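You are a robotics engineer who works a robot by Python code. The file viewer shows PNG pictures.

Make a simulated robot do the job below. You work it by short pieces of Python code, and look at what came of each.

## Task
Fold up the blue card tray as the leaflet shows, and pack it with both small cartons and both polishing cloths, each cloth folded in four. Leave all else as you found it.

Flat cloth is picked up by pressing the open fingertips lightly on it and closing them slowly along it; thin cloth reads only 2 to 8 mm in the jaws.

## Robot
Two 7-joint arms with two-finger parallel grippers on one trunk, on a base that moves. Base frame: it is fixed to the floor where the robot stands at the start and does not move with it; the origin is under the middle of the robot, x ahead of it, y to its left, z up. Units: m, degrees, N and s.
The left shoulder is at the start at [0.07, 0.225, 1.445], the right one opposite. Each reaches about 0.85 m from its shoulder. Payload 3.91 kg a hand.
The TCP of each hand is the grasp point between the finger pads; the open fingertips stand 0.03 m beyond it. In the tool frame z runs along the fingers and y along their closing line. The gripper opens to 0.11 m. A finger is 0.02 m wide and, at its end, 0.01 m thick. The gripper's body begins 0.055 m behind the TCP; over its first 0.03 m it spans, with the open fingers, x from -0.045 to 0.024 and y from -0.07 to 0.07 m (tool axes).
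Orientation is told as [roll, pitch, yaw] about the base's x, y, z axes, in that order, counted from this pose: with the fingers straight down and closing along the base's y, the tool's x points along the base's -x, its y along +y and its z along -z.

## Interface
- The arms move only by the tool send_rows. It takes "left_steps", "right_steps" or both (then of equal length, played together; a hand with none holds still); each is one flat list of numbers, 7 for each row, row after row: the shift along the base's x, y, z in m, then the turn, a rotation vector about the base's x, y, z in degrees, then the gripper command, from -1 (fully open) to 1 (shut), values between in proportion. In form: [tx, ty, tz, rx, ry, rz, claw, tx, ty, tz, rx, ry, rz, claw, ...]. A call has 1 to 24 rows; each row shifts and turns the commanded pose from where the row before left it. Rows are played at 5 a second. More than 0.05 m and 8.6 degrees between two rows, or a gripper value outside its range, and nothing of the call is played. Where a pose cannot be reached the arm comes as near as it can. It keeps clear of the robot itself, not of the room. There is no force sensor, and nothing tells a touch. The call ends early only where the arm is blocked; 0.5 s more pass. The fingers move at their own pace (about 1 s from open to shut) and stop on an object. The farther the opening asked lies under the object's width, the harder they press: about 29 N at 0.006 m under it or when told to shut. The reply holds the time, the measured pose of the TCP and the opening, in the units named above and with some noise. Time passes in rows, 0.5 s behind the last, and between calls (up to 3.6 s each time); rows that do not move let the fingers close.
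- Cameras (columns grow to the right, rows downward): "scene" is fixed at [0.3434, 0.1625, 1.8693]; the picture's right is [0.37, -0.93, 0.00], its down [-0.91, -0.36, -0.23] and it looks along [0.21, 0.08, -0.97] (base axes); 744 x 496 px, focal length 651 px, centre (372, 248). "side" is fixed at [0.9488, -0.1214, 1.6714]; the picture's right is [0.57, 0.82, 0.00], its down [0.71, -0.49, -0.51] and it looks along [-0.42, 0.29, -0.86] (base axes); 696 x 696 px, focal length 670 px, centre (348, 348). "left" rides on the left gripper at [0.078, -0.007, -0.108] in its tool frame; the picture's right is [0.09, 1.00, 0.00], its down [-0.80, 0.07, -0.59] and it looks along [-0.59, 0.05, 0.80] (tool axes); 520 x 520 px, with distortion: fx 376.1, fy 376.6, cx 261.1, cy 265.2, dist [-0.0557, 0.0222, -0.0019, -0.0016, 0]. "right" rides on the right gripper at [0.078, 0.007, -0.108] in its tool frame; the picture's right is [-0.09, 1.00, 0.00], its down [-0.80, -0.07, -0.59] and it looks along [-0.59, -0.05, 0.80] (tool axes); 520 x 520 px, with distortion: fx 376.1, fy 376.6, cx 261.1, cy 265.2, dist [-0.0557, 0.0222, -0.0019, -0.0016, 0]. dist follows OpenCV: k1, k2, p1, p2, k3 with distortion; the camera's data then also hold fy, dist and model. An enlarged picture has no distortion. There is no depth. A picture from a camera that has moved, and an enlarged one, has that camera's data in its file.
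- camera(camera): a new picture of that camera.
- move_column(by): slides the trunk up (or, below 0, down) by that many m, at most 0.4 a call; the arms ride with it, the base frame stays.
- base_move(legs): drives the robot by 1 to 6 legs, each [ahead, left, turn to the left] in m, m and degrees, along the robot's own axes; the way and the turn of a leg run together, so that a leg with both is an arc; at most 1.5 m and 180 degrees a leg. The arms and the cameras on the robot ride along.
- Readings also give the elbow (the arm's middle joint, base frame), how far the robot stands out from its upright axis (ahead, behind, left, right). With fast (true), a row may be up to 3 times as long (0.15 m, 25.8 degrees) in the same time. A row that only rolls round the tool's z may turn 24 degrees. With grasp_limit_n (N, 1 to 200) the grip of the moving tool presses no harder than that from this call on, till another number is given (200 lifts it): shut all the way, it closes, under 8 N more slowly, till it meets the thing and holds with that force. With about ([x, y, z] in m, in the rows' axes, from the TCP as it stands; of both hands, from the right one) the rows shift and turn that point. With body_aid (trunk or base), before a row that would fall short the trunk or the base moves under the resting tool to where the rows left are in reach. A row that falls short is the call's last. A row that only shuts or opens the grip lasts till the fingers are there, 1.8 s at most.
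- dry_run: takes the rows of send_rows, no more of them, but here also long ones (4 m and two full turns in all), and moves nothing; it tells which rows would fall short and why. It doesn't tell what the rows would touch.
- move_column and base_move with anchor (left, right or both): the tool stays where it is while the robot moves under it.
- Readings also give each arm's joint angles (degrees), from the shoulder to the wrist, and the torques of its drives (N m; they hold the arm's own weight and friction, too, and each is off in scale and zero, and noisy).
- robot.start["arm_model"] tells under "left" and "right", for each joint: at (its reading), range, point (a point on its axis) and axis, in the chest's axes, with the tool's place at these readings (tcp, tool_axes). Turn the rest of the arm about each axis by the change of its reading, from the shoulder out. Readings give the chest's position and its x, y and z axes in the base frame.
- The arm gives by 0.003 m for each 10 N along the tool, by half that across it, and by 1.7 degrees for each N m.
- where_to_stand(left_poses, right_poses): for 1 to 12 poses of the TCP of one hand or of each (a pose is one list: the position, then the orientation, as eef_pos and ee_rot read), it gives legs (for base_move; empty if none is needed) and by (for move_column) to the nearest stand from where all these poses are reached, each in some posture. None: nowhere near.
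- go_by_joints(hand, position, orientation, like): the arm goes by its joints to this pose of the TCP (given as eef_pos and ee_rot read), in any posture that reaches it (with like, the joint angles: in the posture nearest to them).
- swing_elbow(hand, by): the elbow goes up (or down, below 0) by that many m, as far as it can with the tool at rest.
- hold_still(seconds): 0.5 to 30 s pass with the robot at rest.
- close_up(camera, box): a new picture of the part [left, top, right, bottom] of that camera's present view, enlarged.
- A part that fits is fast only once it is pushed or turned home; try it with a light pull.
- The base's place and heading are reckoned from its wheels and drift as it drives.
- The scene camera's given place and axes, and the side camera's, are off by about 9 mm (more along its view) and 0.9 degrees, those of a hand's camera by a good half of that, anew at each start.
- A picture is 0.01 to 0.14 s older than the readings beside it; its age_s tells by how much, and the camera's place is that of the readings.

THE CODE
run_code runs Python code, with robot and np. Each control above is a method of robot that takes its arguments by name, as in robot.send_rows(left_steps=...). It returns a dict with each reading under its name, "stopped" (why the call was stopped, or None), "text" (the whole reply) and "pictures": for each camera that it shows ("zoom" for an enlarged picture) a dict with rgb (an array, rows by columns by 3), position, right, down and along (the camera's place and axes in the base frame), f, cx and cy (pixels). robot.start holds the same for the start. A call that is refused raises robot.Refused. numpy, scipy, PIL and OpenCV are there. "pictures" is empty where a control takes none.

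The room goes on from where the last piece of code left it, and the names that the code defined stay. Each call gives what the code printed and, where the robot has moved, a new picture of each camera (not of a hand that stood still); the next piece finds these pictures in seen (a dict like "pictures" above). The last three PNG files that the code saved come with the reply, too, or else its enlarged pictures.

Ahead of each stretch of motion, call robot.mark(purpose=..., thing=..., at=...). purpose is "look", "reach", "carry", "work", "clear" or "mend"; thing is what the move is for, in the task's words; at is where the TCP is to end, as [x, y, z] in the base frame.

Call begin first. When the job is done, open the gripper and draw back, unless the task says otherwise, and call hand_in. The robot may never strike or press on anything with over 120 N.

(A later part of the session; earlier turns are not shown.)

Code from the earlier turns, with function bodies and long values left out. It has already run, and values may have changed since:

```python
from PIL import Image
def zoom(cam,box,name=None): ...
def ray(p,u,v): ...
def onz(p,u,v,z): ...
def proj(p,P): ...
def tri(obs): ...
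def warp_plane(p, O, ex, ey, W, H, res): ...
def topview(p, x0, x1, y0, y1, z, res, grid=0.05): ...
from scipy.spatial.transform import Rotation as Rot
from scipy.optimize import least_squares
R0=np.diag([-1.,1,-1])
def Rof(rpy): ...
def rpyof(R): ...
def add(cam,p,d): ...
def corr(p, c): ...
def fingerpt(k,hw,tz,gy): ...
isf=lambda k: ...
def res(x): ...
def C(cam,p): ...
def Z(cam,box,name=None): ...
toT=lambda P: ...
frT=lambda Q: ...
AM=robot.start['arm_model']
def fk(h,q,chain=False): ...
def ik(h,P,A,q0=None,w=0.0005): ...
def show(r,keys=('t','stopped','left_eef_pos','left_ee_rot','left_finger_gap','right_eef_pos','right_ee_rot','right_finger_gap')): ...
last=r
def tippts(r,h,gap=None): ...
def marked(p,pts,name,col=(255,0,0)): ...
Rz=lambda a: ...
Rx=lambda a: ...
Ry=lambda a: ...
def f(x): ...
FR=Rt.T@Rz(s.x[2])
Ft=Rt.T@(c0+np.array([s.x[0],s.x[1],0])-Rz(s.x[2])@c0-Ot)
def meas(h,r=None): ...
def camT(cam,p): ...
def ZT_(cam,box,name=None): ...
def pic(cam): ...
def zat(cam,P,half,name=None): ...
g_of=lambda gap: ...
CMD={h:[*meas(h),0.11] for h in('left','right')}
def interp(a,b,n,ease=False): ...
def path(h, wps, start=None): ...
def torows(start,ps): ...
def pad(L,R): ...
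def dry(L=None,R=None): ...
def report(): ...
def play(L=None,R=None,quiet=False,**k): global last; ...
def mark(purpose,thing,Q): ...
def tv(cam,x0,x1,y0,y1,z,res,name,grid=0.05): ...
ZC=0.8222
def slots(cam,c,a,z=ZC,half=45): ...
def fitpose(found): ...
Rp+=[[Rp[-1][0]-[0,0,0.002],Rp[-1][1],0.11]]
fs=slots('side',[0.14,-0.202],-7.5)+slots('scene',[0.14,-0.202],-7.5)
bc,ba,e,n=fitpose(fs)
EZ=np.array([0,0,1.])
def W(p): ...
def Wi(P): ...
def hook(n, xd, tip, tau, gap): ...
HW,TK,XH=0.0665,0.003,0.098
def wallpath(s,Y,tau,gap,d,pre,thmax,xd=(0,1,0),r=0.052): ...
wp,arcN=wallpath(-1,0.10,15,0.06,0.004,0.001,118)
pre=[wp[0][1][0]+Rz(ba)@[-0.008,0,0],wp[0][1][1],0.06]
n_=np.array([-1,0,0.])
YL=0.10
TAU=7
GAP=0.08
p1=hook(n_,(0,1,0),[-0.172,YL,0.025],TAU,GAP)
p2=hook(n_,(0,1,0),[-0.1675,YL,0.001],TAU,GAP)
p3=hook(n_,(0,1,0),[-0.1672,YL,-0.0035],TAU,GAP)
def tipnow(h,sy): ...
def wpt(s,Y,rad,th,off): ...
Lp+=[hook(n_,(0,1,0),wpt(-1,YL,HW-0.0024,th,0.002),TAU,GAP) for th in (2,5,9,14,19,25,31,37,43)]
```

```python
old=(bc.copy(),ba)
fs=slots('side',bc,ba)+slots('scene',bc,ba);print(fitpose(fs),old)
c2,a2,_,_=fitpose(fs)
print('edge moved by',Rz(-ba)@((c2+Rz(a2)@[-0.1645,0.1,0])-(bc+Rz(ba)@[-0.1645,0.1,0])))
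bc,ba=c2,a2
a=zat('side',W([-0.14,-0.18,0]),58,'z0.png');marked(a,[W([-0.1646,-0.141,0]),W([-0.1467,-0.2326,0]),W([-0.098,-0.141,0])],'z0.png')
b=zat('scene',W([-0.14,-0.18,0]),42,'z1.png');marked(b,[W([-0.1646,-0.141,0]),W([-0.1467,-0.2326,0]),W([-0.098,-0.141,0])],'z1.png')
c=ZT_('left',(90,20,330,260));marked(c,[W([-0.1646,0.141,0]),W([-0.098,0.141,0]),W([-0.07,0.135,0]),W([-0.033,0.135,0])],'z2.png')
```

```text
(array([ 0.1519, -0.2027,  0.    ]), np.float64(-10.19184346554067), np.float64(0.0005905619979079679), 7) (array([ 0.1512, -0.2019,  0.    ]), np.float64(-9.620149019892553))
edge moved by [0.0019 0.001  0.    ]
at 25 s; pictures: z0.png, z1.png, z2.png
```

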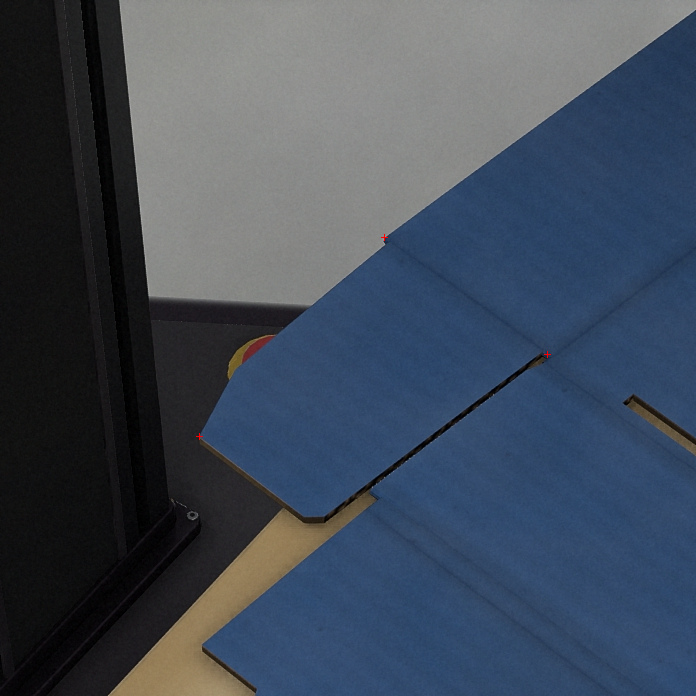

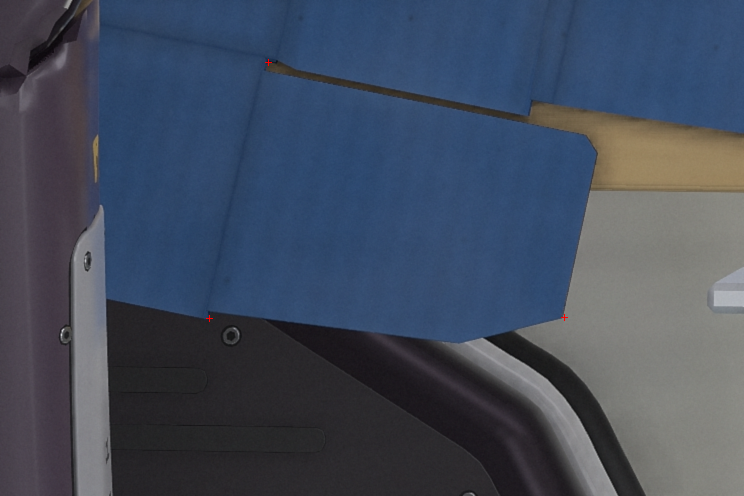

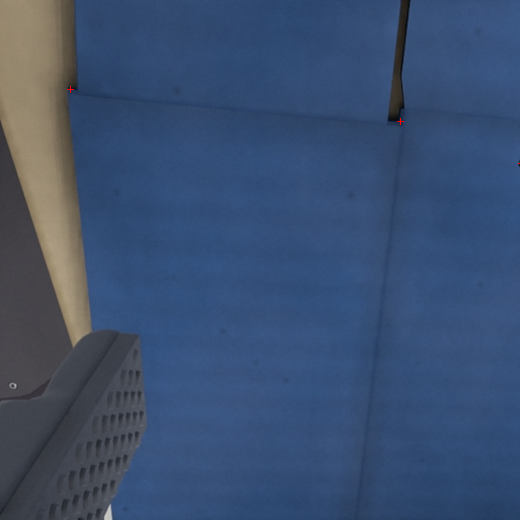

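```python
TAU=4;GAP=0.10;YL=0.095
hk=lambda tip:hook(n_,(0,1,0),tip,TAU,GAP)
Lp=path('left',[(*hk([-0.170,YL,0.012]),0.02),(*hk([-0.1675,YL,0.0]),0.008),(*hk([-0.167,YL,-0.0032]),0.002)])
Rp=interp(CMD['right'],[np.r_[CMD['right'][0][:2],0.8528-0.012],CMD['right'][1],0.11],len(Lp))
mark('mend','near long wall of the blue card tray',Lp[-1][0])
play(Lp,Rp);tp=tipnow('left',-1);print(tp)
z0=tp[2]-0.0003
Lp=[hk([-0.164,YL,z0]),hk([-0.1612,YL,z0])]+[hk(wpt(-1,YL,HW-d,th,-z0)) for th,d in ((3,.004),(9,.0046),(17,.0052))]
mark('work','near long wall of the blue card tray',Lp[-1][0])
play(L=Lp);print(tipnow('left',-1))
Image.fromarray(last['pictures']['left']['rgb']).save('z0.png')
```

```text
t 26.6
left pos [ 0.0509 -0.0892  0.8539] err mm [-1.3 -1.   1.4] rot err [-0.1  0.   0. ] gap 0.0998 q [-11.9, 0.8, -24.7, 114.7, -28.1, -100.9, -48.2] tq [4.98, -3.21, -0.01, 6.28, 0.09, 0.04, -0.01] elbow [-0.264  0.085  0.978]
right pos [ 0.1196 -0.2473  0.8527] err mm [-0.9  0.3 11.9] rot err [ 0.  -0.5  0.6] gap 0.11 q [-3.4, -7.7, -7.1, 105.6, -33.0, -105.0, 37.0] tq [-1.7, -2.04, -0.06, -1.77, -0.18, 0.35, 0.09] elbow [-0.22  -0.319  0.978]
[-0.168   0.0937 -0.0018]
t 28.8
left pos [ 0.0616 -0.0909  0.8716] err mm [-0.2 -1.  -0. ] rot err [-0.1 -0.1 -0.1] gap 0.1 q [-10.3, -1.7, -23.8, 115.3, -27.9, -104.0, -50.1] tq [5.97, -4.24, -1.06, 7.16, 0.13, 0.1, 0.02] elbow [-0.255  0.072  0.977]
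right pos [ 0.1198 -0.2472  0.8527] err mm [-0.7  0.4 11.9] rot err [ 0.  -0.5  0.7] gap 0.11 q [-3.5, -7.7, -7.1, 105.7, -33.0, -105.1, 36.9] tq [-1.43, -1.46, -0.32, -1.58, -0.15, 0.49, 0.18] elbow [-0.22  -0.318  0.978]
[-0.1572  0.094   0.0158]
Traceback (most recent call last):
  File "code30", line 12, in <module>
    Image.fromarray(last['pictures']['left']['rgb']).save('z0.png')
                    ~~~~~~~~~~~~~~~~^^^^^^^^
KeyError: 'left'
at 29 s; pictures: scene, left, side
```

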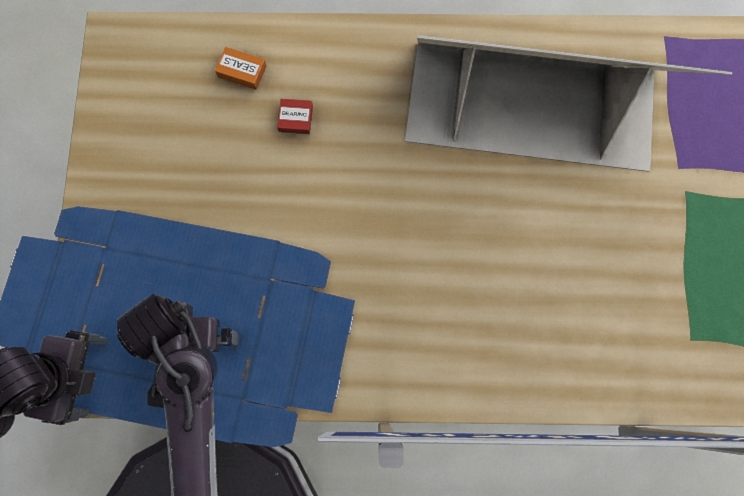

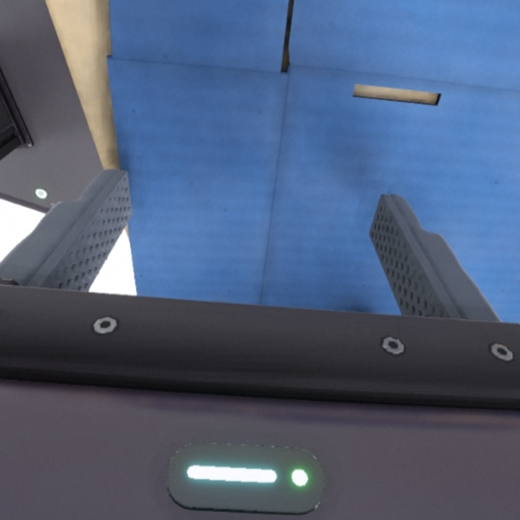

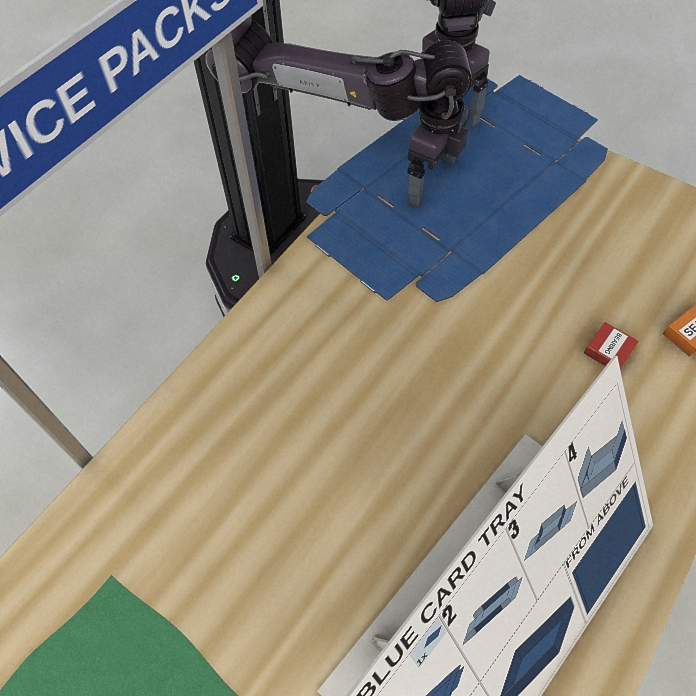

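```python
fs=slots('side',bc,ba)+slots('scene',bc,ba);print(fitpose(fs),bc,ba)
c2,a2,_,_=fitpose(fs)
print('edge moved by',Rz(-ba)@((c2+Rz(a2)@[-0.1645,0.1,0])-(bc+Rz(ba)@[-0.1645,0.1,0])))
bc,ba=c2,a2
a=zat('side',W([0,-0.285,0]),40,'z0.png')
b=zat('side',meas('right')[0]+[0,-0.06,-0.025],30,'z1.png')
c=ZT_('left',(70,140,170,240),'z2.png')
print(Wi(a['position']),a['f'])
```

```text
(array([ 0.1523, -0.2027,  0.    ]), np.float64(-10.334435495964371), np.float64(0.0005461860277020114), 6) [ 0.1519 -0.2027  0.    ] -10.19184346554067
edge moved by [0.0006 0.0004 0.    ]
[ 0.4721 -0.7419  0.8537] 5831.6
at 29 s; pictures: z0.png, z1.png, z2.png
```

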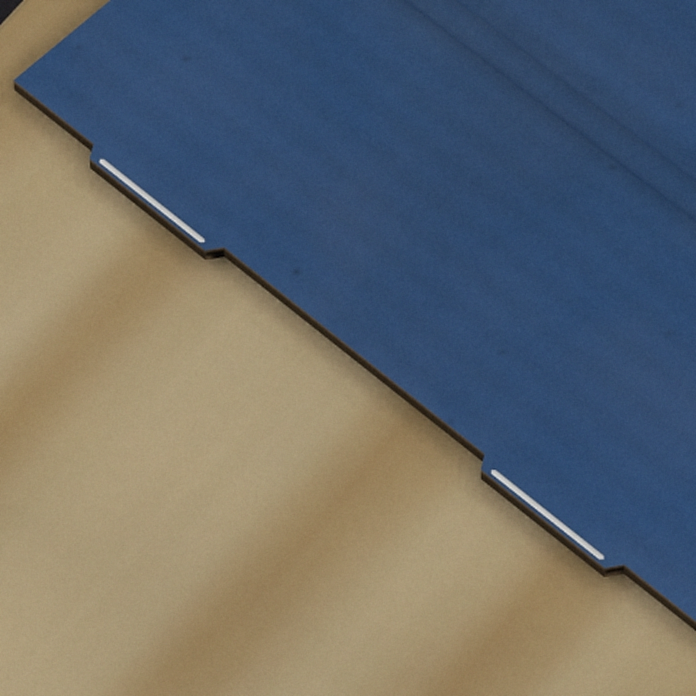

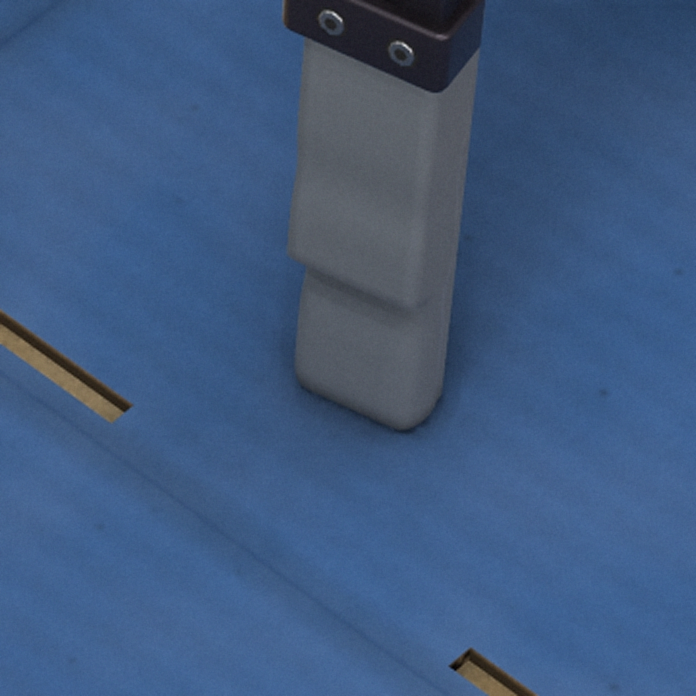

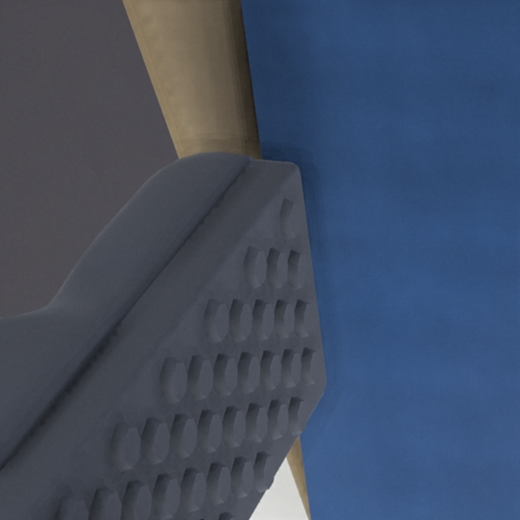

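```python
mark('mend','near long wall of the blue card tray',CMD['right'][0]+[0,0,0.07])
zc0=last['chest position'][2]
last=robot.move_column(by=0.07);print(last['stopped'],last['chest position'],last['trunk travel left (down, up)'])
def sync(h):
    P,A=meas(h);CMD[h]=[P,A,CMD[h][2]]
report();sync('left');sync('right')
def vert(X,Y,Zt,yaw,gap): return [W([X,Y,Zt+0.03]),Rz(ba+yaw)@R0,gap]
wp,arcN=wallpath(-1,-0.09,25,0.06,0.010,0.001,115,xd=(0,-1,0))
p0=wp[0][1];out=Rz(ba)@[-0.010,0,0]
mid=[W([-0.10,-0.08,0.075]),Rz(ba)@Ry(-22)@Rz(20)@R0,0.08]
Rp=path('right',[(*mid,0.03),(p0[0]+out+[0,0,0.03],p0[1],0.06,0.03),(p0[0]+out,None,None,0.015)])
Lp=path('left',[(*vert(-0.02,0.085,0.05,-90,0.07),0.02),(*vert(0,0.08,0.012,-90,0.06),0.015),(*vert(0,0.08,-0.006,-90,0.06),0.004)])
print(len(Lp),len(Rp));dry(Lp,Rp);dry(Lp,Rp+[p for _,p in wp])
```

```text
None [-0.0946, 0.4227, 1.345] [-0.84, 0.1]
left pos [ 0.0625 -0.0912  0.9407] err mm [ 0.8 -1.3 69.1] rot err [-0.1  0.  -0.1] gap 0.1 q [-10.5, -1.9, -23.6, 115.5, -28.7, -104.1, -49.5] tq [5.9, -4.07, -0.38, 7.67, 0.04, -0.06, -0.06] elbow [-0.256  0.071  1.047]
right pos [ 0.119  -0.2479  0.9106] err mm [-1.5 -0.3 69.8] rot err [ 0.  -0.1  0.6] gap 0.11 q [-4.0, -6.9, -7.3, 104.6, -33.5, -103.4, 37.9] tq [7.05, -3.82, -0.56, 7.32, -0.18, -0.15, 0.06] elbow [-0.222 -0.322  1.047]
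13 14
every row is in reach
every row is in reach
at 30 s; pictures: scene, right, left, side
```

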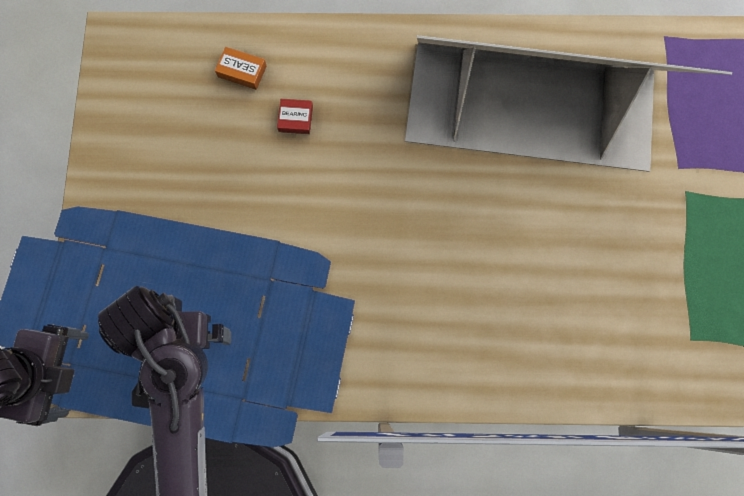

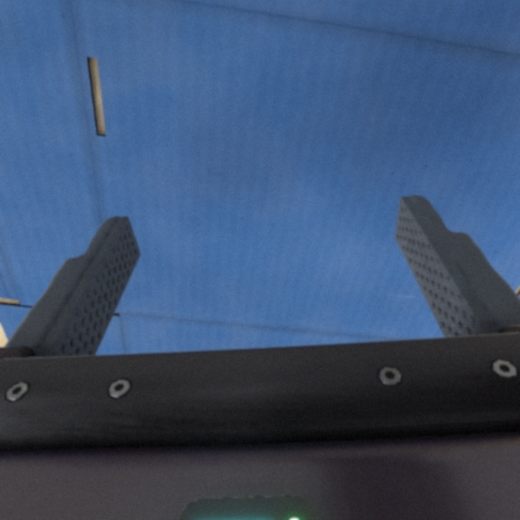

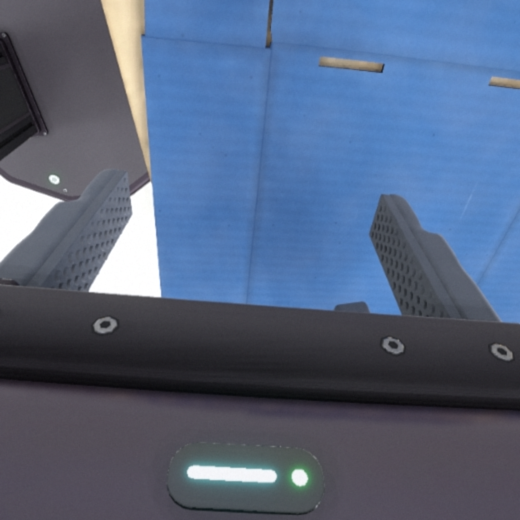

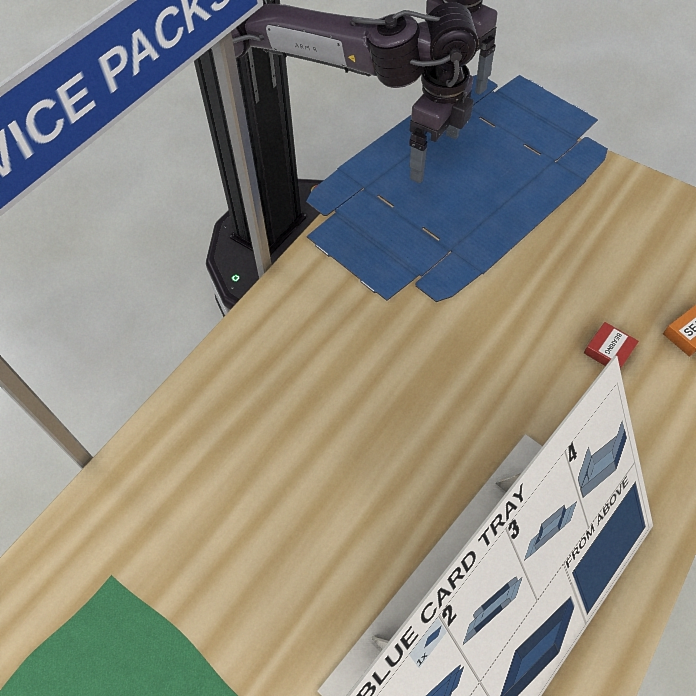

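```python
wp,arcN=wallpath(-1,-0.09,35,0.06,0.013,0.001,115,xd=(0,-1,0))
p0=wp[0][1];out=Rz(ba)@[-0.016,0,0]
mid=[W([-0.10,-0.08,0.075]),Rz(ba)@Ry(-25)@Rz(20)@R0,0.08]
Rp=path('right',[(*mid,0.03),(p0[0]+out+[0,0,0.03],p0[1],0.06,0.03),(p0[0]+out,None,None,0.015),(p0[0]+out*0.15,None,None,0.008)])
dry(Lp,Rp);dry(Lp,Rp+[p for _,p in wp])
mark('reach','near long wall of the blue card tray',Rp[-1][0])
play(Lp,Rp)
print(tipnow('right',1))
```

```text
every row is in reach
every row is in reach
STOPPED stopped in row 11 (right hand): the arm was blocked; the commanded pose is now the measured one
t: 32.9
left_eef_pos: [0.326, 0.5988, 0.8607]
left_ee_rot: [-0.2, 0.2, -79.0]
left_finger_gap: 0.0599
left_joint angles: [11.4, -6.0, -23.2, 79.5, -25.4, -92.7, -50.8]
left_joint torques: [10.31, -5.19, -0.11, 7.84, 0.1, -0.05, 0.06]
left_elbow: [-0.027, 0.648, 1.057]
right_eef_pos: [0.2212, 0.4077, 0.8874]
right_ee_rot: [-26.9, -13.7, 72.1]
right_finger_gap: 0.0662
right_joint angles: [39.8, 48.3, -100.5, 125.1, -24.8, -82.2, 71.6]
right_joint torques: [9.04, 0.52, 4.73, 5.15, 0.19, -0.43, 0.1]
right_elbow: [0.25, 0.088, 1.178]
left joints allow a turn about the tool's z of: [180.0, -140.0]
right joints allow a turn about the tool's z of: [190.0, -290.0]
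trunk travel left (down, up): [-0.84, 0.1]
robot x, y, heading: [-0.0956, 0.4218, 21.3]
stands out: [0.52, 0.26, 0.28, 0.51]
chest position: [-0.0938, 0.422, 1.345]
chest axes: [[0.9333, 0.3592, -0.0026], [-0.3592, 0.9333, 0.0008], [0.0027, 0.0001, 1.0]]
stopped in row 11 (right hand): the arm was blocked; the commanded pose is now the measured one
left pos [ 0.1683 -0.1248  0.8607] err mm [ 1.7 -0.9 14.5] rot err [ 0.2  0.2 -0. ] gap 0.0599 q [11.4, -6.0, -23.2, 79.5, -25.4, -92.7, -50.8] tq [10.31, -5.19, -0.11, 7.84, 0.1, -0.05, 0.06] elbow [-0.143  0.049  1.057]
right pos [ 0.0011 -0.2647  0.8874] err mm [13.  -0.4 36.6] rot err [ 16.    1.6 -27.8] gap 0.0662 q [39.8, 48.3, -100.5, 125.1, -24.8, -82.2, 71.6] tq [9.04, 0.52, 4.73, 5.15, 0.19, -0.43, 0.1] elbow [-0.088 -0.573  1.178]
Traceback (most recent call last):
  File "code33", line 8, in <module>
    play(Lp,Rp)
    ~~~~^^^^^^^
  File "code19", line 76, in play
    print('STOPPED',last['stopped']);print(last['text']);report();raise RuntimeError('stopped')
                                                                  ^^^^^^^^^^^^^^^^^^^^^^^^^^^^^
RuntimeError: stopped
at 33 s; pictures: scene, right, left, side
```

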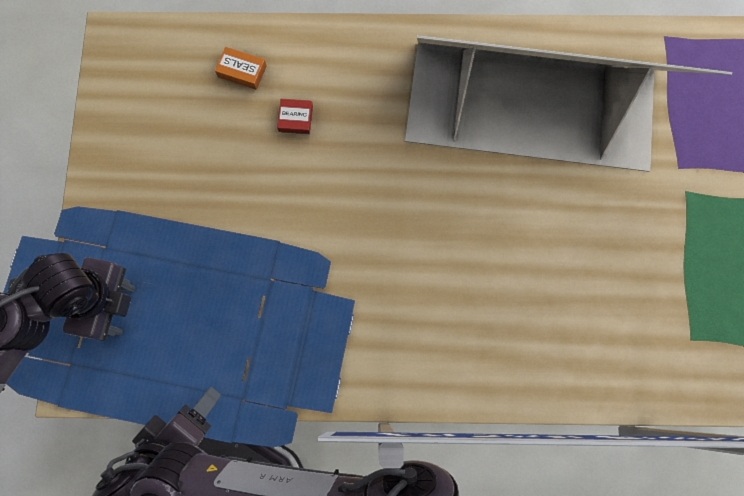

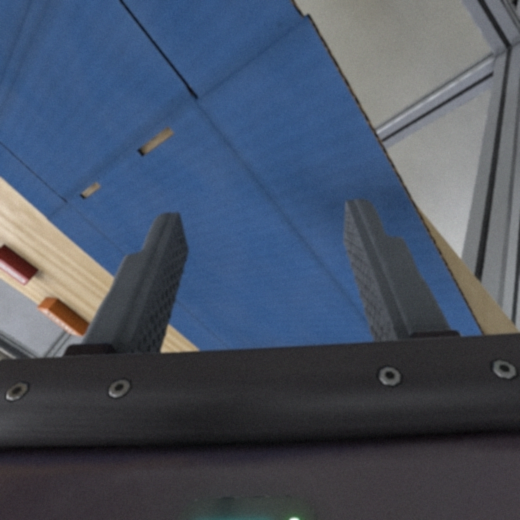

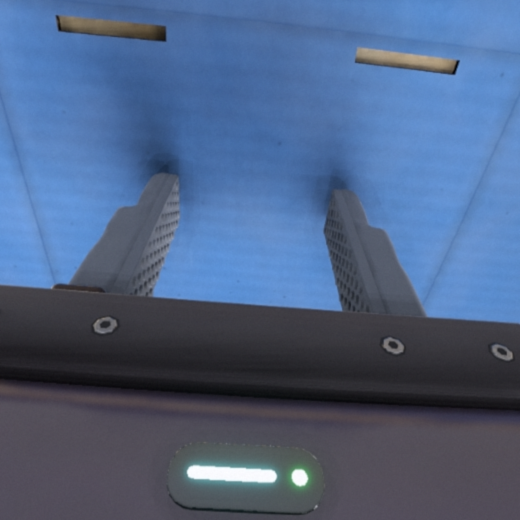

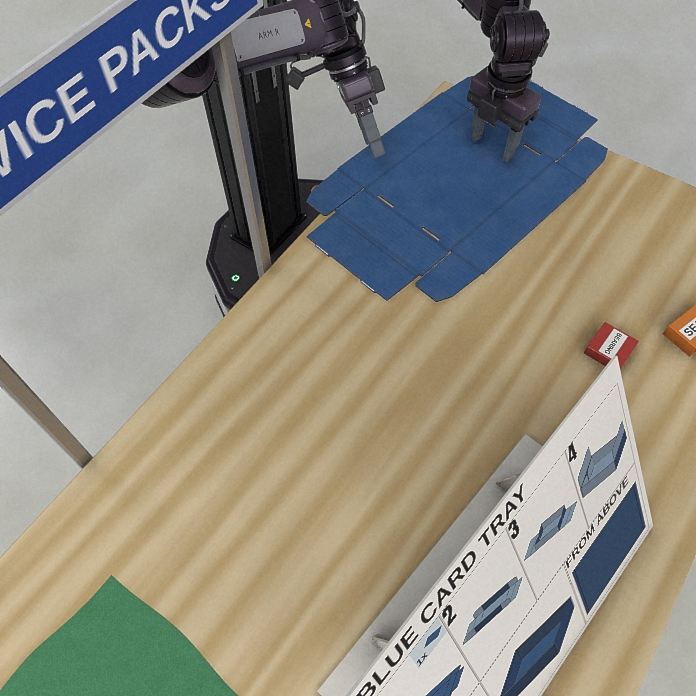

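```python
sync('left');sync('right');CMD['left'][2]=0.06;CMD['right'][2]=0.06
r=robot.dry_run(right_steps=[0,0,0.01,0,0,0,0]);print(r.keys(),r['text'])
def chestT():
    Rc=FR@np.array(last['chest axes']).T;return Rc,FR@np.array(last['chest position'])+Ft
def fkT(h,q):
    Rc,tc=chestT();P,A,pts=fk(h,q,True);return Rc@P+tc,Rc@A,pts@Rc.T+tc
def family(h,P,A,q0,j=4,vals=range(-80,81,10)):
    Rc,tc=chestT();Pc=Rc.T@(P-tc);Ac=Rc.T@A;lo,hi=np.array(AM[h]['range']).T;out=[]
    for v in vals:
        def f(q):
            p,a=fk(h,q);return np.r_[(p-Pc)*10,Rot.from_matrix(a@Ac.T).as_rotvec(),np.radians(q[j]-v),0.001*np.radians(q-q0)]
        s=least_squares(f,np.clip(q0,lo+1.1,hi-1.1),bounds=(lo+1,hi-1),x_scale=50,max_nfev=80)
        if np.linalg.norm(s.fun[:7])<0.01: out.append(s.x);print(s.x.round(0),'elbow',fkT(h,s.x)[2][3].round(3))
    return out
print('now');family('right',*meas('right'),np.array(last['right_joint angles']),j=1,vals=range(-10,61,10))
print('target');family('right',p0[0],p0[1],np.array([-20,10,-40,110,0,-60,0.]),j=1,vals=range(-10,61,10))
a=zat('scene',[-0.03,-0.55,1.2],60,'z0.png');b=zat('side',[-0.03,-0.55,1.15],80,'z1.png')
```

```text
dict_keys(['stopped', 'text', 'every row is in reach', 'pictures']) every row is in reach
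now
[  84.    0. -143.  121.  -71.  -51.  171.] elbow [ 0.075 -0.354  1.3  ]
[  77.   10. -135.  120.  -78.  -57.  165.] elbow [ 0.065 -0.404  1.265]
[  69.   20. -125.  119.  -83.  -64.  156.] elbow [ 0.041 -0.452  1.229]
[ 36.  40. -90. 121. -73. -82. 112.] elbow [-0.078 -0.542  1.149]
[  39.   50. -104.  125.   -2.  -82.   51.] elbow [-0.096 -0.58   1.178]
target
[ -50.  -10.  -23.  118.   34.  -28. -108.] elbow [-0.435 -0.303  1.141]
[ -46.    0.  -29.  117.   42.  -31. -101.] elbow [-0.424 -0.353  1.122]
[-40.  10. -37. 116.  49. -35. -94.] elbow [-0.4   -0.403  1.106]
[-32.  20. -46. 116.  57. -41. -86.] elbow [-0.362 -0.452  1.094]
[-19.  30. -61. 115.  65. -48. -76.] elbow [-0.303 -0.498  1.088]
at 33 s; pictures: scene, side, z0.png, z1.png
```

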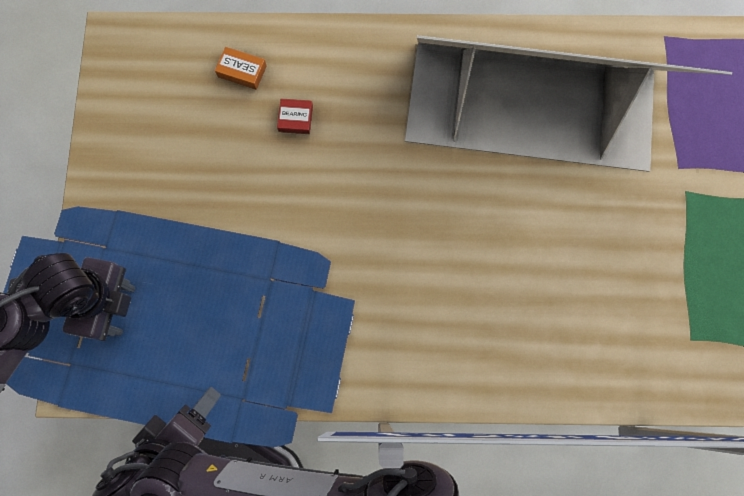

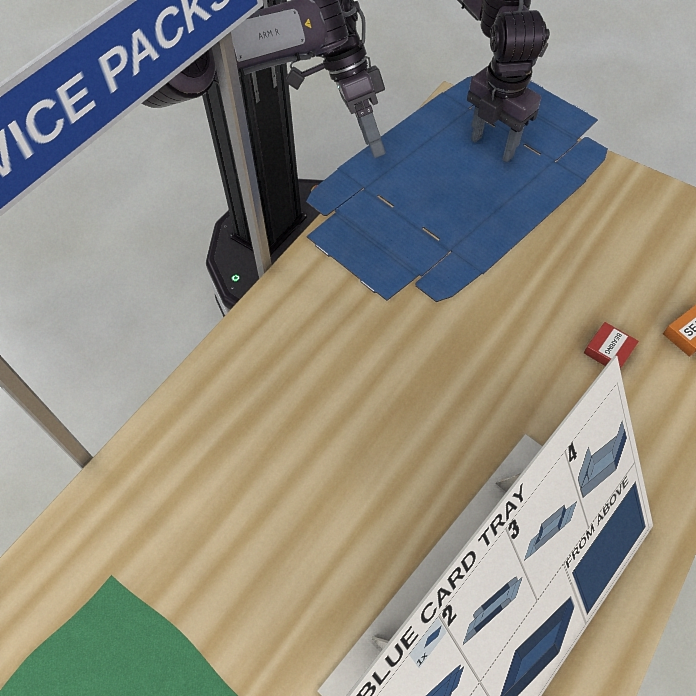

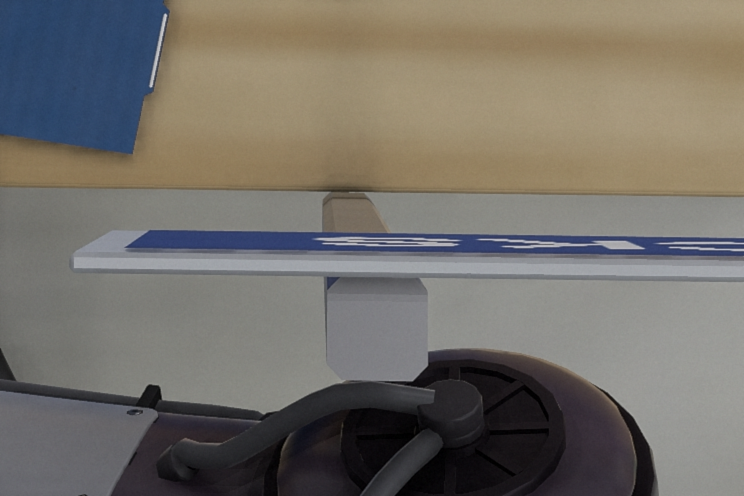

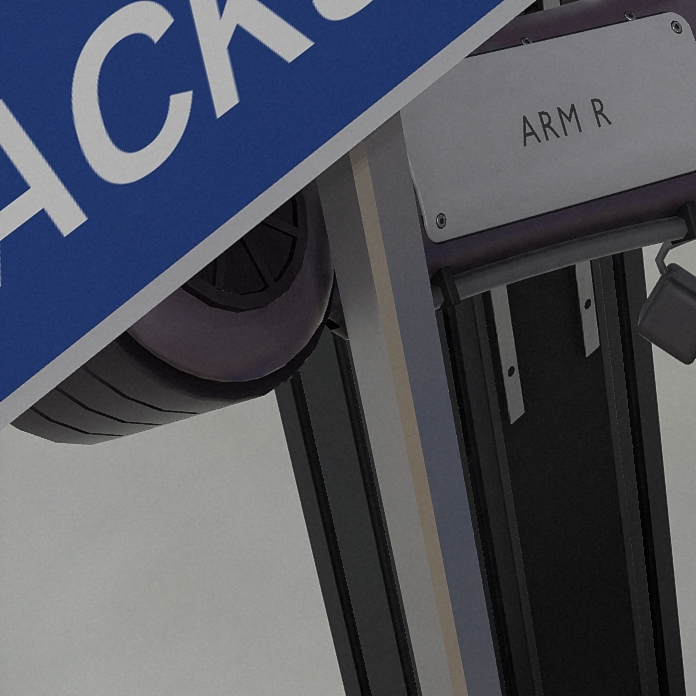

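```python
def jac(h,q):
    P,A=fk(h,q);J=np.zeros((6,7))
    for i in range(7):
        d=np.array(q,float);d[i]+=0.01;p,a=fk(h,d)
        J[:3,i]=(p-P)/np.radians(.01);J[3:,i]=Rot.from_matrix(a@A.T).as_rotvec()/np.radians(.01)
    return P,A,J
def simik(h,q0,ps,w=np.ones(7),pr=0):
    Rc,tc=chestT();q=np.array(q0,float);out=[];Wm=np.diag(1/np.array(w,float))
    for k,p in enumerate(ps):
        Pc=Rc.T@(p[0]-tc);Ac=Rc.T@p[1]
        for it in range(25):
            P,A,J=jac(h,q);e=np.r_[Pc-P,Rot.from_matrix(Ac@A.T).as_rotvec()]
            if np.linalg.norm(e)<2e-4: break
            dq=Wm@J.T@np.linalg.solve(J@Wm@J.T+1e-5*np.eye(6),e);m=np.abs(dq).max()
            q=q+np.degrees(dq*min(1,0.05/m))
        out.append(q.copy())
        if pr and (k%pr==0 or k==len(ps)-1): print(k+1,q.round(0),'elbow',fkT(h,q)[2][3].round(3))
    return out
_=simik('right',[-4.0,-6.9,-7.3,104.6,-33.5,-103.4,37.9],Rp[:12],pr=1)
qn=np.array(last['right_joint angles'])
Ppre=p0[0]+Rz(ba)@[-0.02,0,0]+[0,0,0.06]
fam=family('right',Ppre,p0[1],np.array([-40,10,-37,116,49,-35,-94.]),j=1,vals=(10,20,30))
def jline(h,qa,qb,n=10):
    for s in np.linspace(0,1,n+1):
        P,A,pts=fkT(h,qa+(qb-qa)*s);print('%.1f'%s,'tcp',P.round(3),'dir',A[:,2].round(2),'elbow',pts[3].round(3),'wrist',pts[5].round(3))
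jline('right',qn,fam[1])
```

```text
1 [ -9.   1. -13. 110. -35. -97.  44.] elbow [-0.247 -0.362  1.045]
2 [-12.  12. -20. 115. -35. -90.  52.] elbow [-0.263 -0.42   1.052]
3 [ -9.  29. -33. 120. -31. -83.  64.] elbow [-0.248 -0.498  1.077]
4 [  7.  46. -59. 124. -20. -78.  77.] elbow [-0.186 -0.569  1.128]
5 [ 14.  48. -67. 124. -20. -79.  76.] elbow [-0.165 -0.576  1.139]
6 [ 21.  49. -76. 124. -21. -80.  75.] elbow [-0.145 -0.579  1.149]
7 [ 28.  50. -85. 124. -22. -80.  74.] elbow [-0.124 -0.58   1.159]
8 [ 34.  49. -93. 124. -24. -81.  73.] elbow [-0.104 -0.577  1.168]
9 [  40.   47. -100.  124.  -27.  -82.   73.] elbow [-0.085 -0.572  1.176]
10 [  45.   45. -106.  124.  -29.  -83.   72.] elbow [-0.068 -0.565  1.182]
11 [  49.   43. -112.  124.  -32.  -84.   71.] elbow [-0.053 -0.556  1.186]
12 [  52.   41. -116.  124.  -35.  -85.   70.] elbow [-0.04  -0.547  1.189]
[ -44.   10.  -42.  128.   60.  -35. -106.] elbow [-0.419 -0.401  1.121]
[ -34.   20.  -52.  127.   71.  -41. -100.] elbow [-0.374 -0.45   1.1  ]
[-19.  30. -68. 126.  83. -48. -94.] elbow [-0.304 -0.496  1.087]
0.0 tcp [-0.001 -0.266  0.888] dir [ 0.49 -0.12 -0.86] elbow [-0.089 -0.575  1.177] wrist [-0.094 -0.243  1.052]
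0.1 tcp [-0.021 -0.215  0.888] dir [ 0.43  0.02 -0.91] elbow [-0.104 -0.564  1.154] wrist [-0.101 -0.218  1.06 ]
0.2 tcp [-0.033 -0.169  0.896] dir [ 0.38  0.15 -0.91] elbow [-0.124 -0.553  1.132] wrist [-0.106 -0.198  1.069]
0.3 tcp [-0.038 -0.132  0.91 ] dir [ 0.37  0.27 -0.89] elbow [-0.148 -0.541  1.113] wrist [-0.108 -0.184  1.078]
0.4 tcp [-0.034 -0.107  0.925] dir [ 0.39  0.36 -0.85] elbow [-0.175 -0.528  1.097] wrist [-0.107 -0.176  1.086]
0.5 tcp [-0.023 -0.097  0.939] dir [ 0.43  0.41 -0.8 ] elbow [-0.205 -0.516  1.086] wrist [-0.105 -0.175  1.092]
0.6 tcp [-0.01  -0.102  0.947] dir [ 0.49  0.41 -0.77] elbow [-0.238 -0.503  1.079] wrist [-0.104 -0.179  1.093]
0.7 tcp [ 0.001 -0.123  0.947] dir [ 0.56  0.35 -0.75] elbow [-0.271 -0.49   1.076] wrist [-0.104 -0.189  1.091]
0.8 tcp [ 0.005 -0.158  0.94 ] dir [ 0.6   0.24 -0.76] elbow [-0.306 -0.477  1.079] wrist [-0.109 -0.203  1.085]
0.9 tcp [-0.003 -0.206  0.926] dir [ 0.61  0.08 -0.79] elbow [-0.34  -0.464  1.087] wrist [-0.119 -0.221  1.076]
1.0 tcp [-0.029 -0.261  0.911] dir [ 0.56 -0.1  -0.82] elbow [-0.374 -0.45   1.1  ] wrist [-0.136 -0.242  1.066]
at 33 s; pictures: none, as the robot has not moved
```

```python
def segd(a,b,c,d,n=15):
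    A=a+(b-a)*np.linspace(0,1,n)[:,None];B=c+(d-c)*np.linspace(0,1,40)[:,None]
    return np.linalg.norm(A[:,None]-B[None],axis=2).min()
OBST=[(np.array([-0.017,-0.551,0.7]),np.array([-0.017,-0.551,1.36]),0.02),(np.array([-0.017,-0.948,0.7]),np.array([-0.017,-0.948,1.36]),0.02)]+[(np.array([0,-0.49,z]),np.array([0,-1.01,z]),0.01) for z in(1.235,1.29,1.345)]+[(np.array([0.515,-0.585,z]),np.array([0.46,-1.01,z]),0.01) for z in(1.07,)]+[(np.array([0.65,-0.59,.83]),np.array([0.515,-0.585,1.07]),0.01)]
def clear(h,q):
    P,A,pts=fkT(h,q);segs=[(pts[1],pts[3],.065),(pts[3],pts[5],.06),(pts[5],P-0.055*A[:,2],.07)]
    d=min(segd(a,b,c,e)-r-r2 for a,b,r in segs for c,e,r2 in OBST)
    return d,min(pts[3][2],pts[4][2],pts[5][2])-0.06-0.82
def check(L=None,R=None,dr=True):
    L,R=pad(L,R);ok=True
    for h,ps in(('left',L),('right',R)):
        if not ps: continue
        qs=simik(h,last[h+'_joint angles'],ps);cl=np.array([clear(h,q) for q in qs]);qs=np.array(qs)
        lo,hi=np.array(AM[h]['range']).T;mg=np.minimum(qs-lo,hi-qs).min(0)
        cam=[i for i,q in enumerate(qs) if q[5]<-98 and abs(q[6])<36]
        print(h,'n',len(ps),'clear %.3f table %.3f'%tuple(cl.min(0)),'end q',qs[-1].round(0),'elbow',fkT(h,qs[-1])[2][3].round(2),'margin',mg.round(0),'maxstep',np.abs(np.diff(np.vstack([last[h+'_joint angles'],qs]),axis=0)).max().round(0),'cam',cam)
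        ok&=cl[:,0].min()>0.03 and mg.min()>2
    if dr: dry(L,R)
    return ok
def joints(h,p,like):
    global last
    last=robot.go_by_joints(hand=h,position=[float(v) for v in FR.T@(p[0]-Ft)],orientation=[float(v) for v in rpyof(FR.T@p[1])],like=[float(v) for v in like])
    print('stopped:',last['stopped'],'t',last['t']);CMD[h]=[np.array(p[0]),p[1],CMD[h][2]];report()
print([round(clear('right',qn+(fam[0]-qn)*s)[0],3) for s in np.linspace(0,1,11)])
mark('mend','near long wall of the blue card tray',Ppre)
joints('right',[Ppre,p0[1]],fam[0])
```

```text
[np.float64(-0.009), np.float64(0.004), np.float64(0.027), np.float64(0.057), np.float64(0.093), np.float64(0.132), np.float64(0.174), np.float64(0.18), np.float64(0.18), np.float64(0.18), np.float64(0.18)]
stopped: None t 37.2
left pos [ 0.1681 -0.1247  0.8606] err mm [-0.1  0.2 -0.1] rot err [0. 0. 0.] gap 0.0599 q [11.5, -6.0, -23.2, 79.3, -25.4, -92.6, -50.8] tq [10.98, -5.22, 0.23, 7.84, 0.04, -0.01, 0.03] elbow [-0.143  0.049  1.057]
right pos [-0.0294 -0.2617  0.9109] err mm [-0.2 -0.6  0.1] rot err [ 0.1 -0.2  0.1] gap 0.0642 q [-44.5, 11.2, -42.5, 128.5, 60.0, -35.4, -104.9] tq [-3.7, -2.18, -1.72, 6.49, -0.38, 0.5, 0.11] elbow [-0.42  -0.405  1.123]
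at 37 s; pictures: scene, right, side
```

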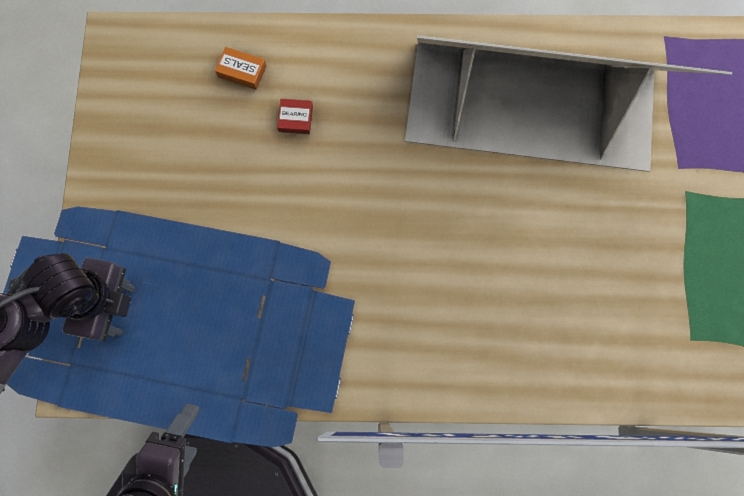

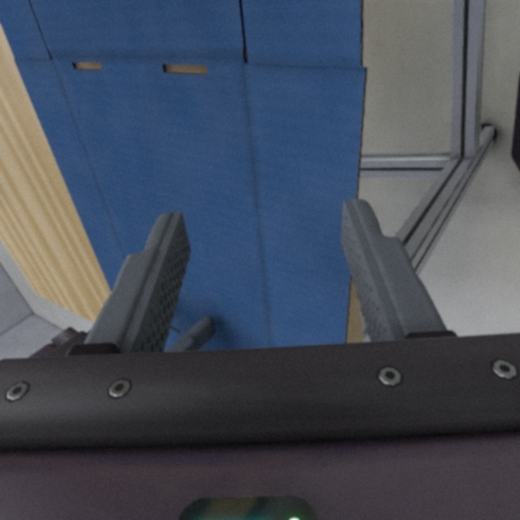

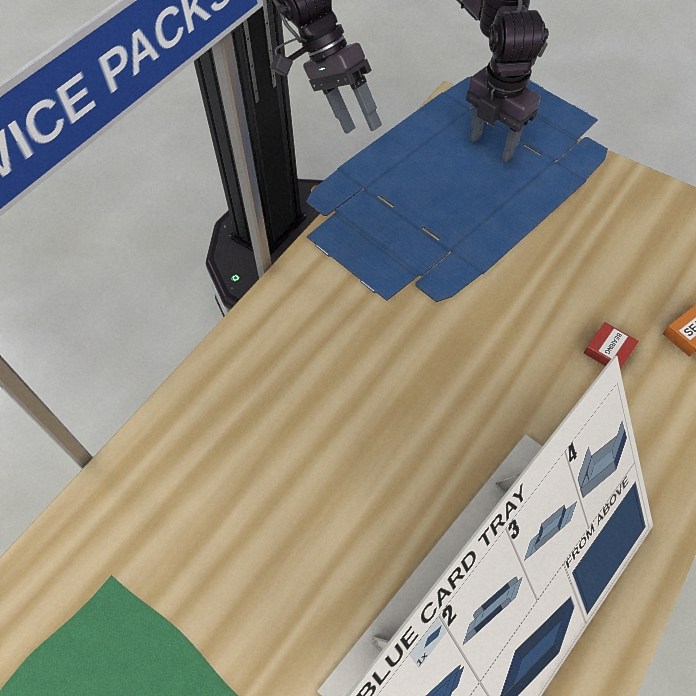

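```python
out=Rz(ba)@[-0.016,0,0]
Rp=path('right',[(p0[0]+out+[0,0,0.015],p0[1],0.06,0.025),(p0[0]+out*0.8,None,None,0.015),(p0[0]+out*0.1,None,None,0.006)])
Lp=path('left',[(*vert(0,0.08,-0.006,-90,0.06),0.004)])
Rp+=[p for th,p in wp if th<=46]
assert check(Lp,Rp)
mark('work','near long wall of the blue card tray',Rp[-1][0])
play(Lp,Rp)
print(tipnow('right',1))
```

```text
left n 15 clear 0.363 table 0.156 end q [ 12.  -5. -24.  77. -25. -90. -51.] elbow [-0.14  0.05  1.06] margin [ 78.  17. 123.  66.  59.  23. 121.] maxstep 1.0 cam []
right n 15 clear 0.182 table 0.126 end q [ -37.    9.  -39.  124.   57.  -41. -103.] elbow [-0.39 -0.4   1.1 ] margin [ 23.  32. 106.  20.  27.  74.  69.] maxstep 5.0 cam []
every row is in reach
t 40.6
left pos [ 0.1678 -0.1254  0.8529] err mm [ 1.2 -1.4  6.7] rot err [ 0.1 -0.1  0.5] gap 0.0598 q [11.8, -5.6, -23.7, 77.9, -25.0, -90.9, -50.3] tq [5.02, -2.56, -0.92, 2.52, -0.27, 0.0, -0.13] elbow [-0.141  0.051  1.057]
right pos [ 0.0059 -0.2685  0.8973] err mm [-2.2 -0.6 -1.5] rot err [-0.1  0.3  0.1] gap 0.0612 q [-37.8, 10.2, -38.9, 124.1, 57.2, -41.4, -103.0] tq [0.99, -3.41, -1.89, 9.08, -1.2, 1.45, 0.17] elbow [-0.393 -0.4    1.1  ]
[-0.141  -0.0911  0.0326]
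at 41 s; pictures: scene, right, left, side
```

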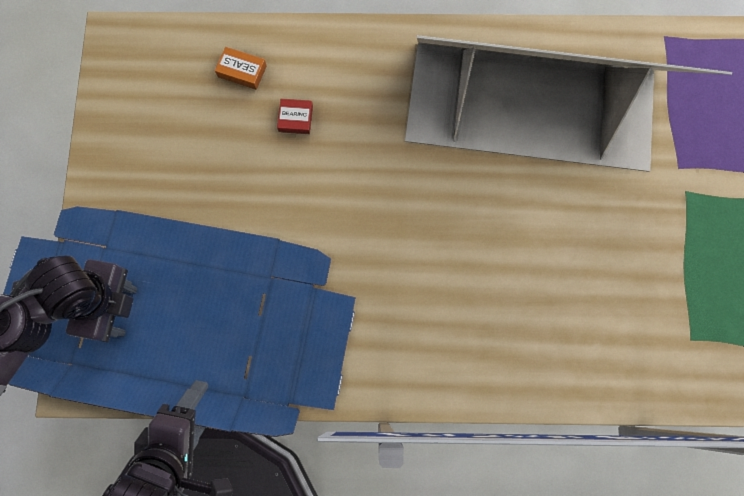

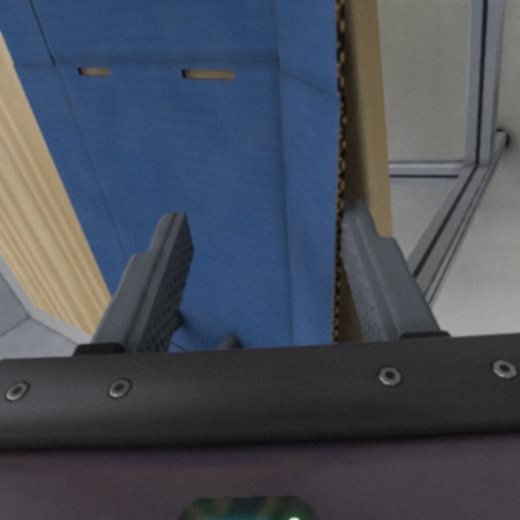

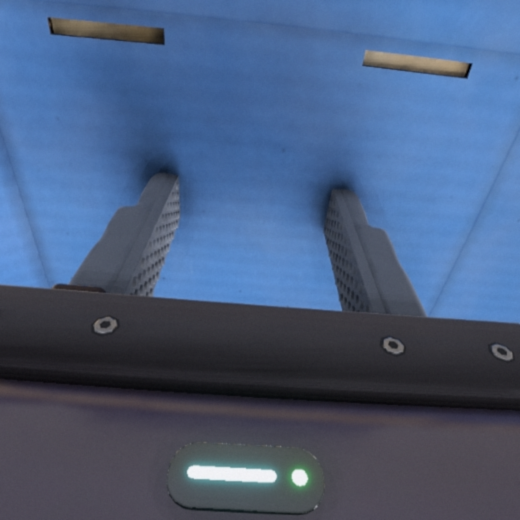

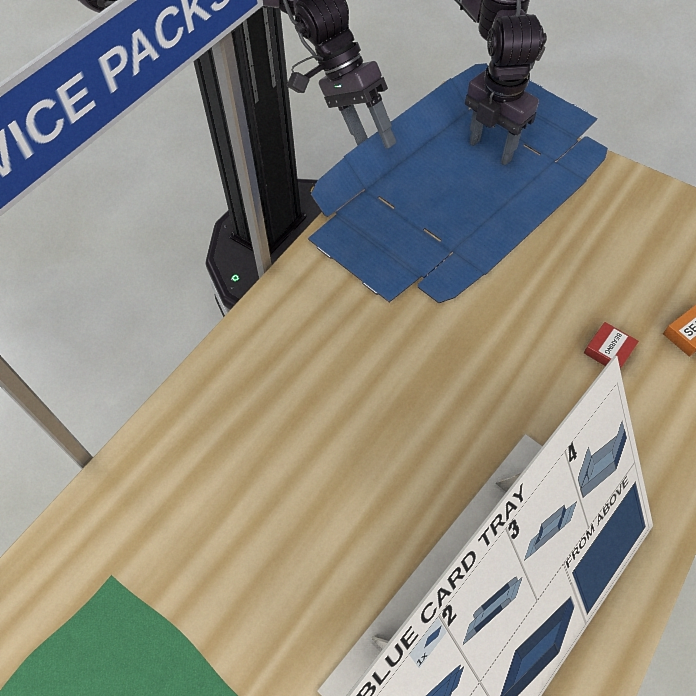

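```python
def track(pr=True):
    global bc,ba
    fs=slots('side',bc,ba)+slots('scene',bc,ba)
    if len({tuple(m) for m,_ in fs})<2: print('track: too few',len(fs));return
    c2,a2,e,n=fitpose(fs)
    if pr: print('tray',c2[:2],round(a2,2),'res',round(e*1000,1),'n',n,'moved',((c2-bc)*1000)[:2].round(1),round(a2-ba,2))
    bc,ba=c2,a2
track()
wp,arcN=wallpath(-1,-0.09,35,0.06,0.013,0.0,115,xd=(0,-1,0))
Rp=[p for th,p in wp if 46<th<=89]
assert check(R=Rp)
mark('work','near long wall of the blue card tray',wp[-1][1][0])
play(R=Rp);print(tipnow('right',1))
Rp=[p for th,p in wp if th>89]
play(R=Rp);print(tipnow('right',1))
```

```text
tray [ 0.1539 -0.2039] -9.81 res 0.5 n 5 moved [ 1.7 -1.2] 0.53
right n 5 clear 0.183 table 0.181 end q [ -31.    8.  -36.  124.   58.  -48. -108.] elbow [-0.37 -0.39  1.08] margin [ 30.  31. 109.  19.  26.  67.  64.] maxstep 2.0 cam []
every row is in reach
t 41.8
left pos [ 0.1693 -0.1253  0.8529] err mm [ 2.6 -1.3  6.7] rot err [-0.  -0.1  0.2] gap 0.0588 q [11.9, -5.6, -23.6, 77.8, -25.1, -90.9, -50.5] tq [2.81, -2.62, -1.36, 2.68, -0.34, -0.23, 0.03] elbow [-0.14   0.051  1.058]
right pos [ 0.0436 -0.2775  0.9155] err mm [-2.2 -1.  -0.9] rot err [-0.3  0.4  0.2] gap 0.061 q [-32.0, 8.3, -36.3, 124.7, 58.4, -47.9, -108.1] tq [2.16, -3.25, -1.02, 8.98, -1.08, 1.31, 0.2] elbow [-0.367 -0.392  1.083]
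[-0.1048 -0.0917  0.0508]
t 42.7
left pos [ 0.1685 -0.1245  0.8529] err mm [ 1.9 -0.5  6.7] rot err [ 0.1 -0.1  0.2] gap 0.0593 q [11.8, -5.6, -23.6, 78.0, -25.1, -91.0, -50.5] tq [3.72, -3.07, -1.45, 2.9, -0.2, 0.15, 0.01] elbow [-0.141  0.051  1.057]
right pos [ 0.0667 -0.2803  0.9125] err mm [-2.2  0.2 -0.3] rot err [-0.3  0.4  0.3] gap 0.061 q [-28.3, 7.4, -34.0, 122.1, 55.9, -50.6, -107.0] tq [3.18, -2.33, -0.34, 9.23, -1.09, 1.32, 0.25] elbow [-0.349 -0.388  1.074]
[-0.0816 -0.0905  0.0478]
at 43 s; pictures: scene, right, side, 175_zoom.png, 176_zoom.png, 177_zoom.png
```

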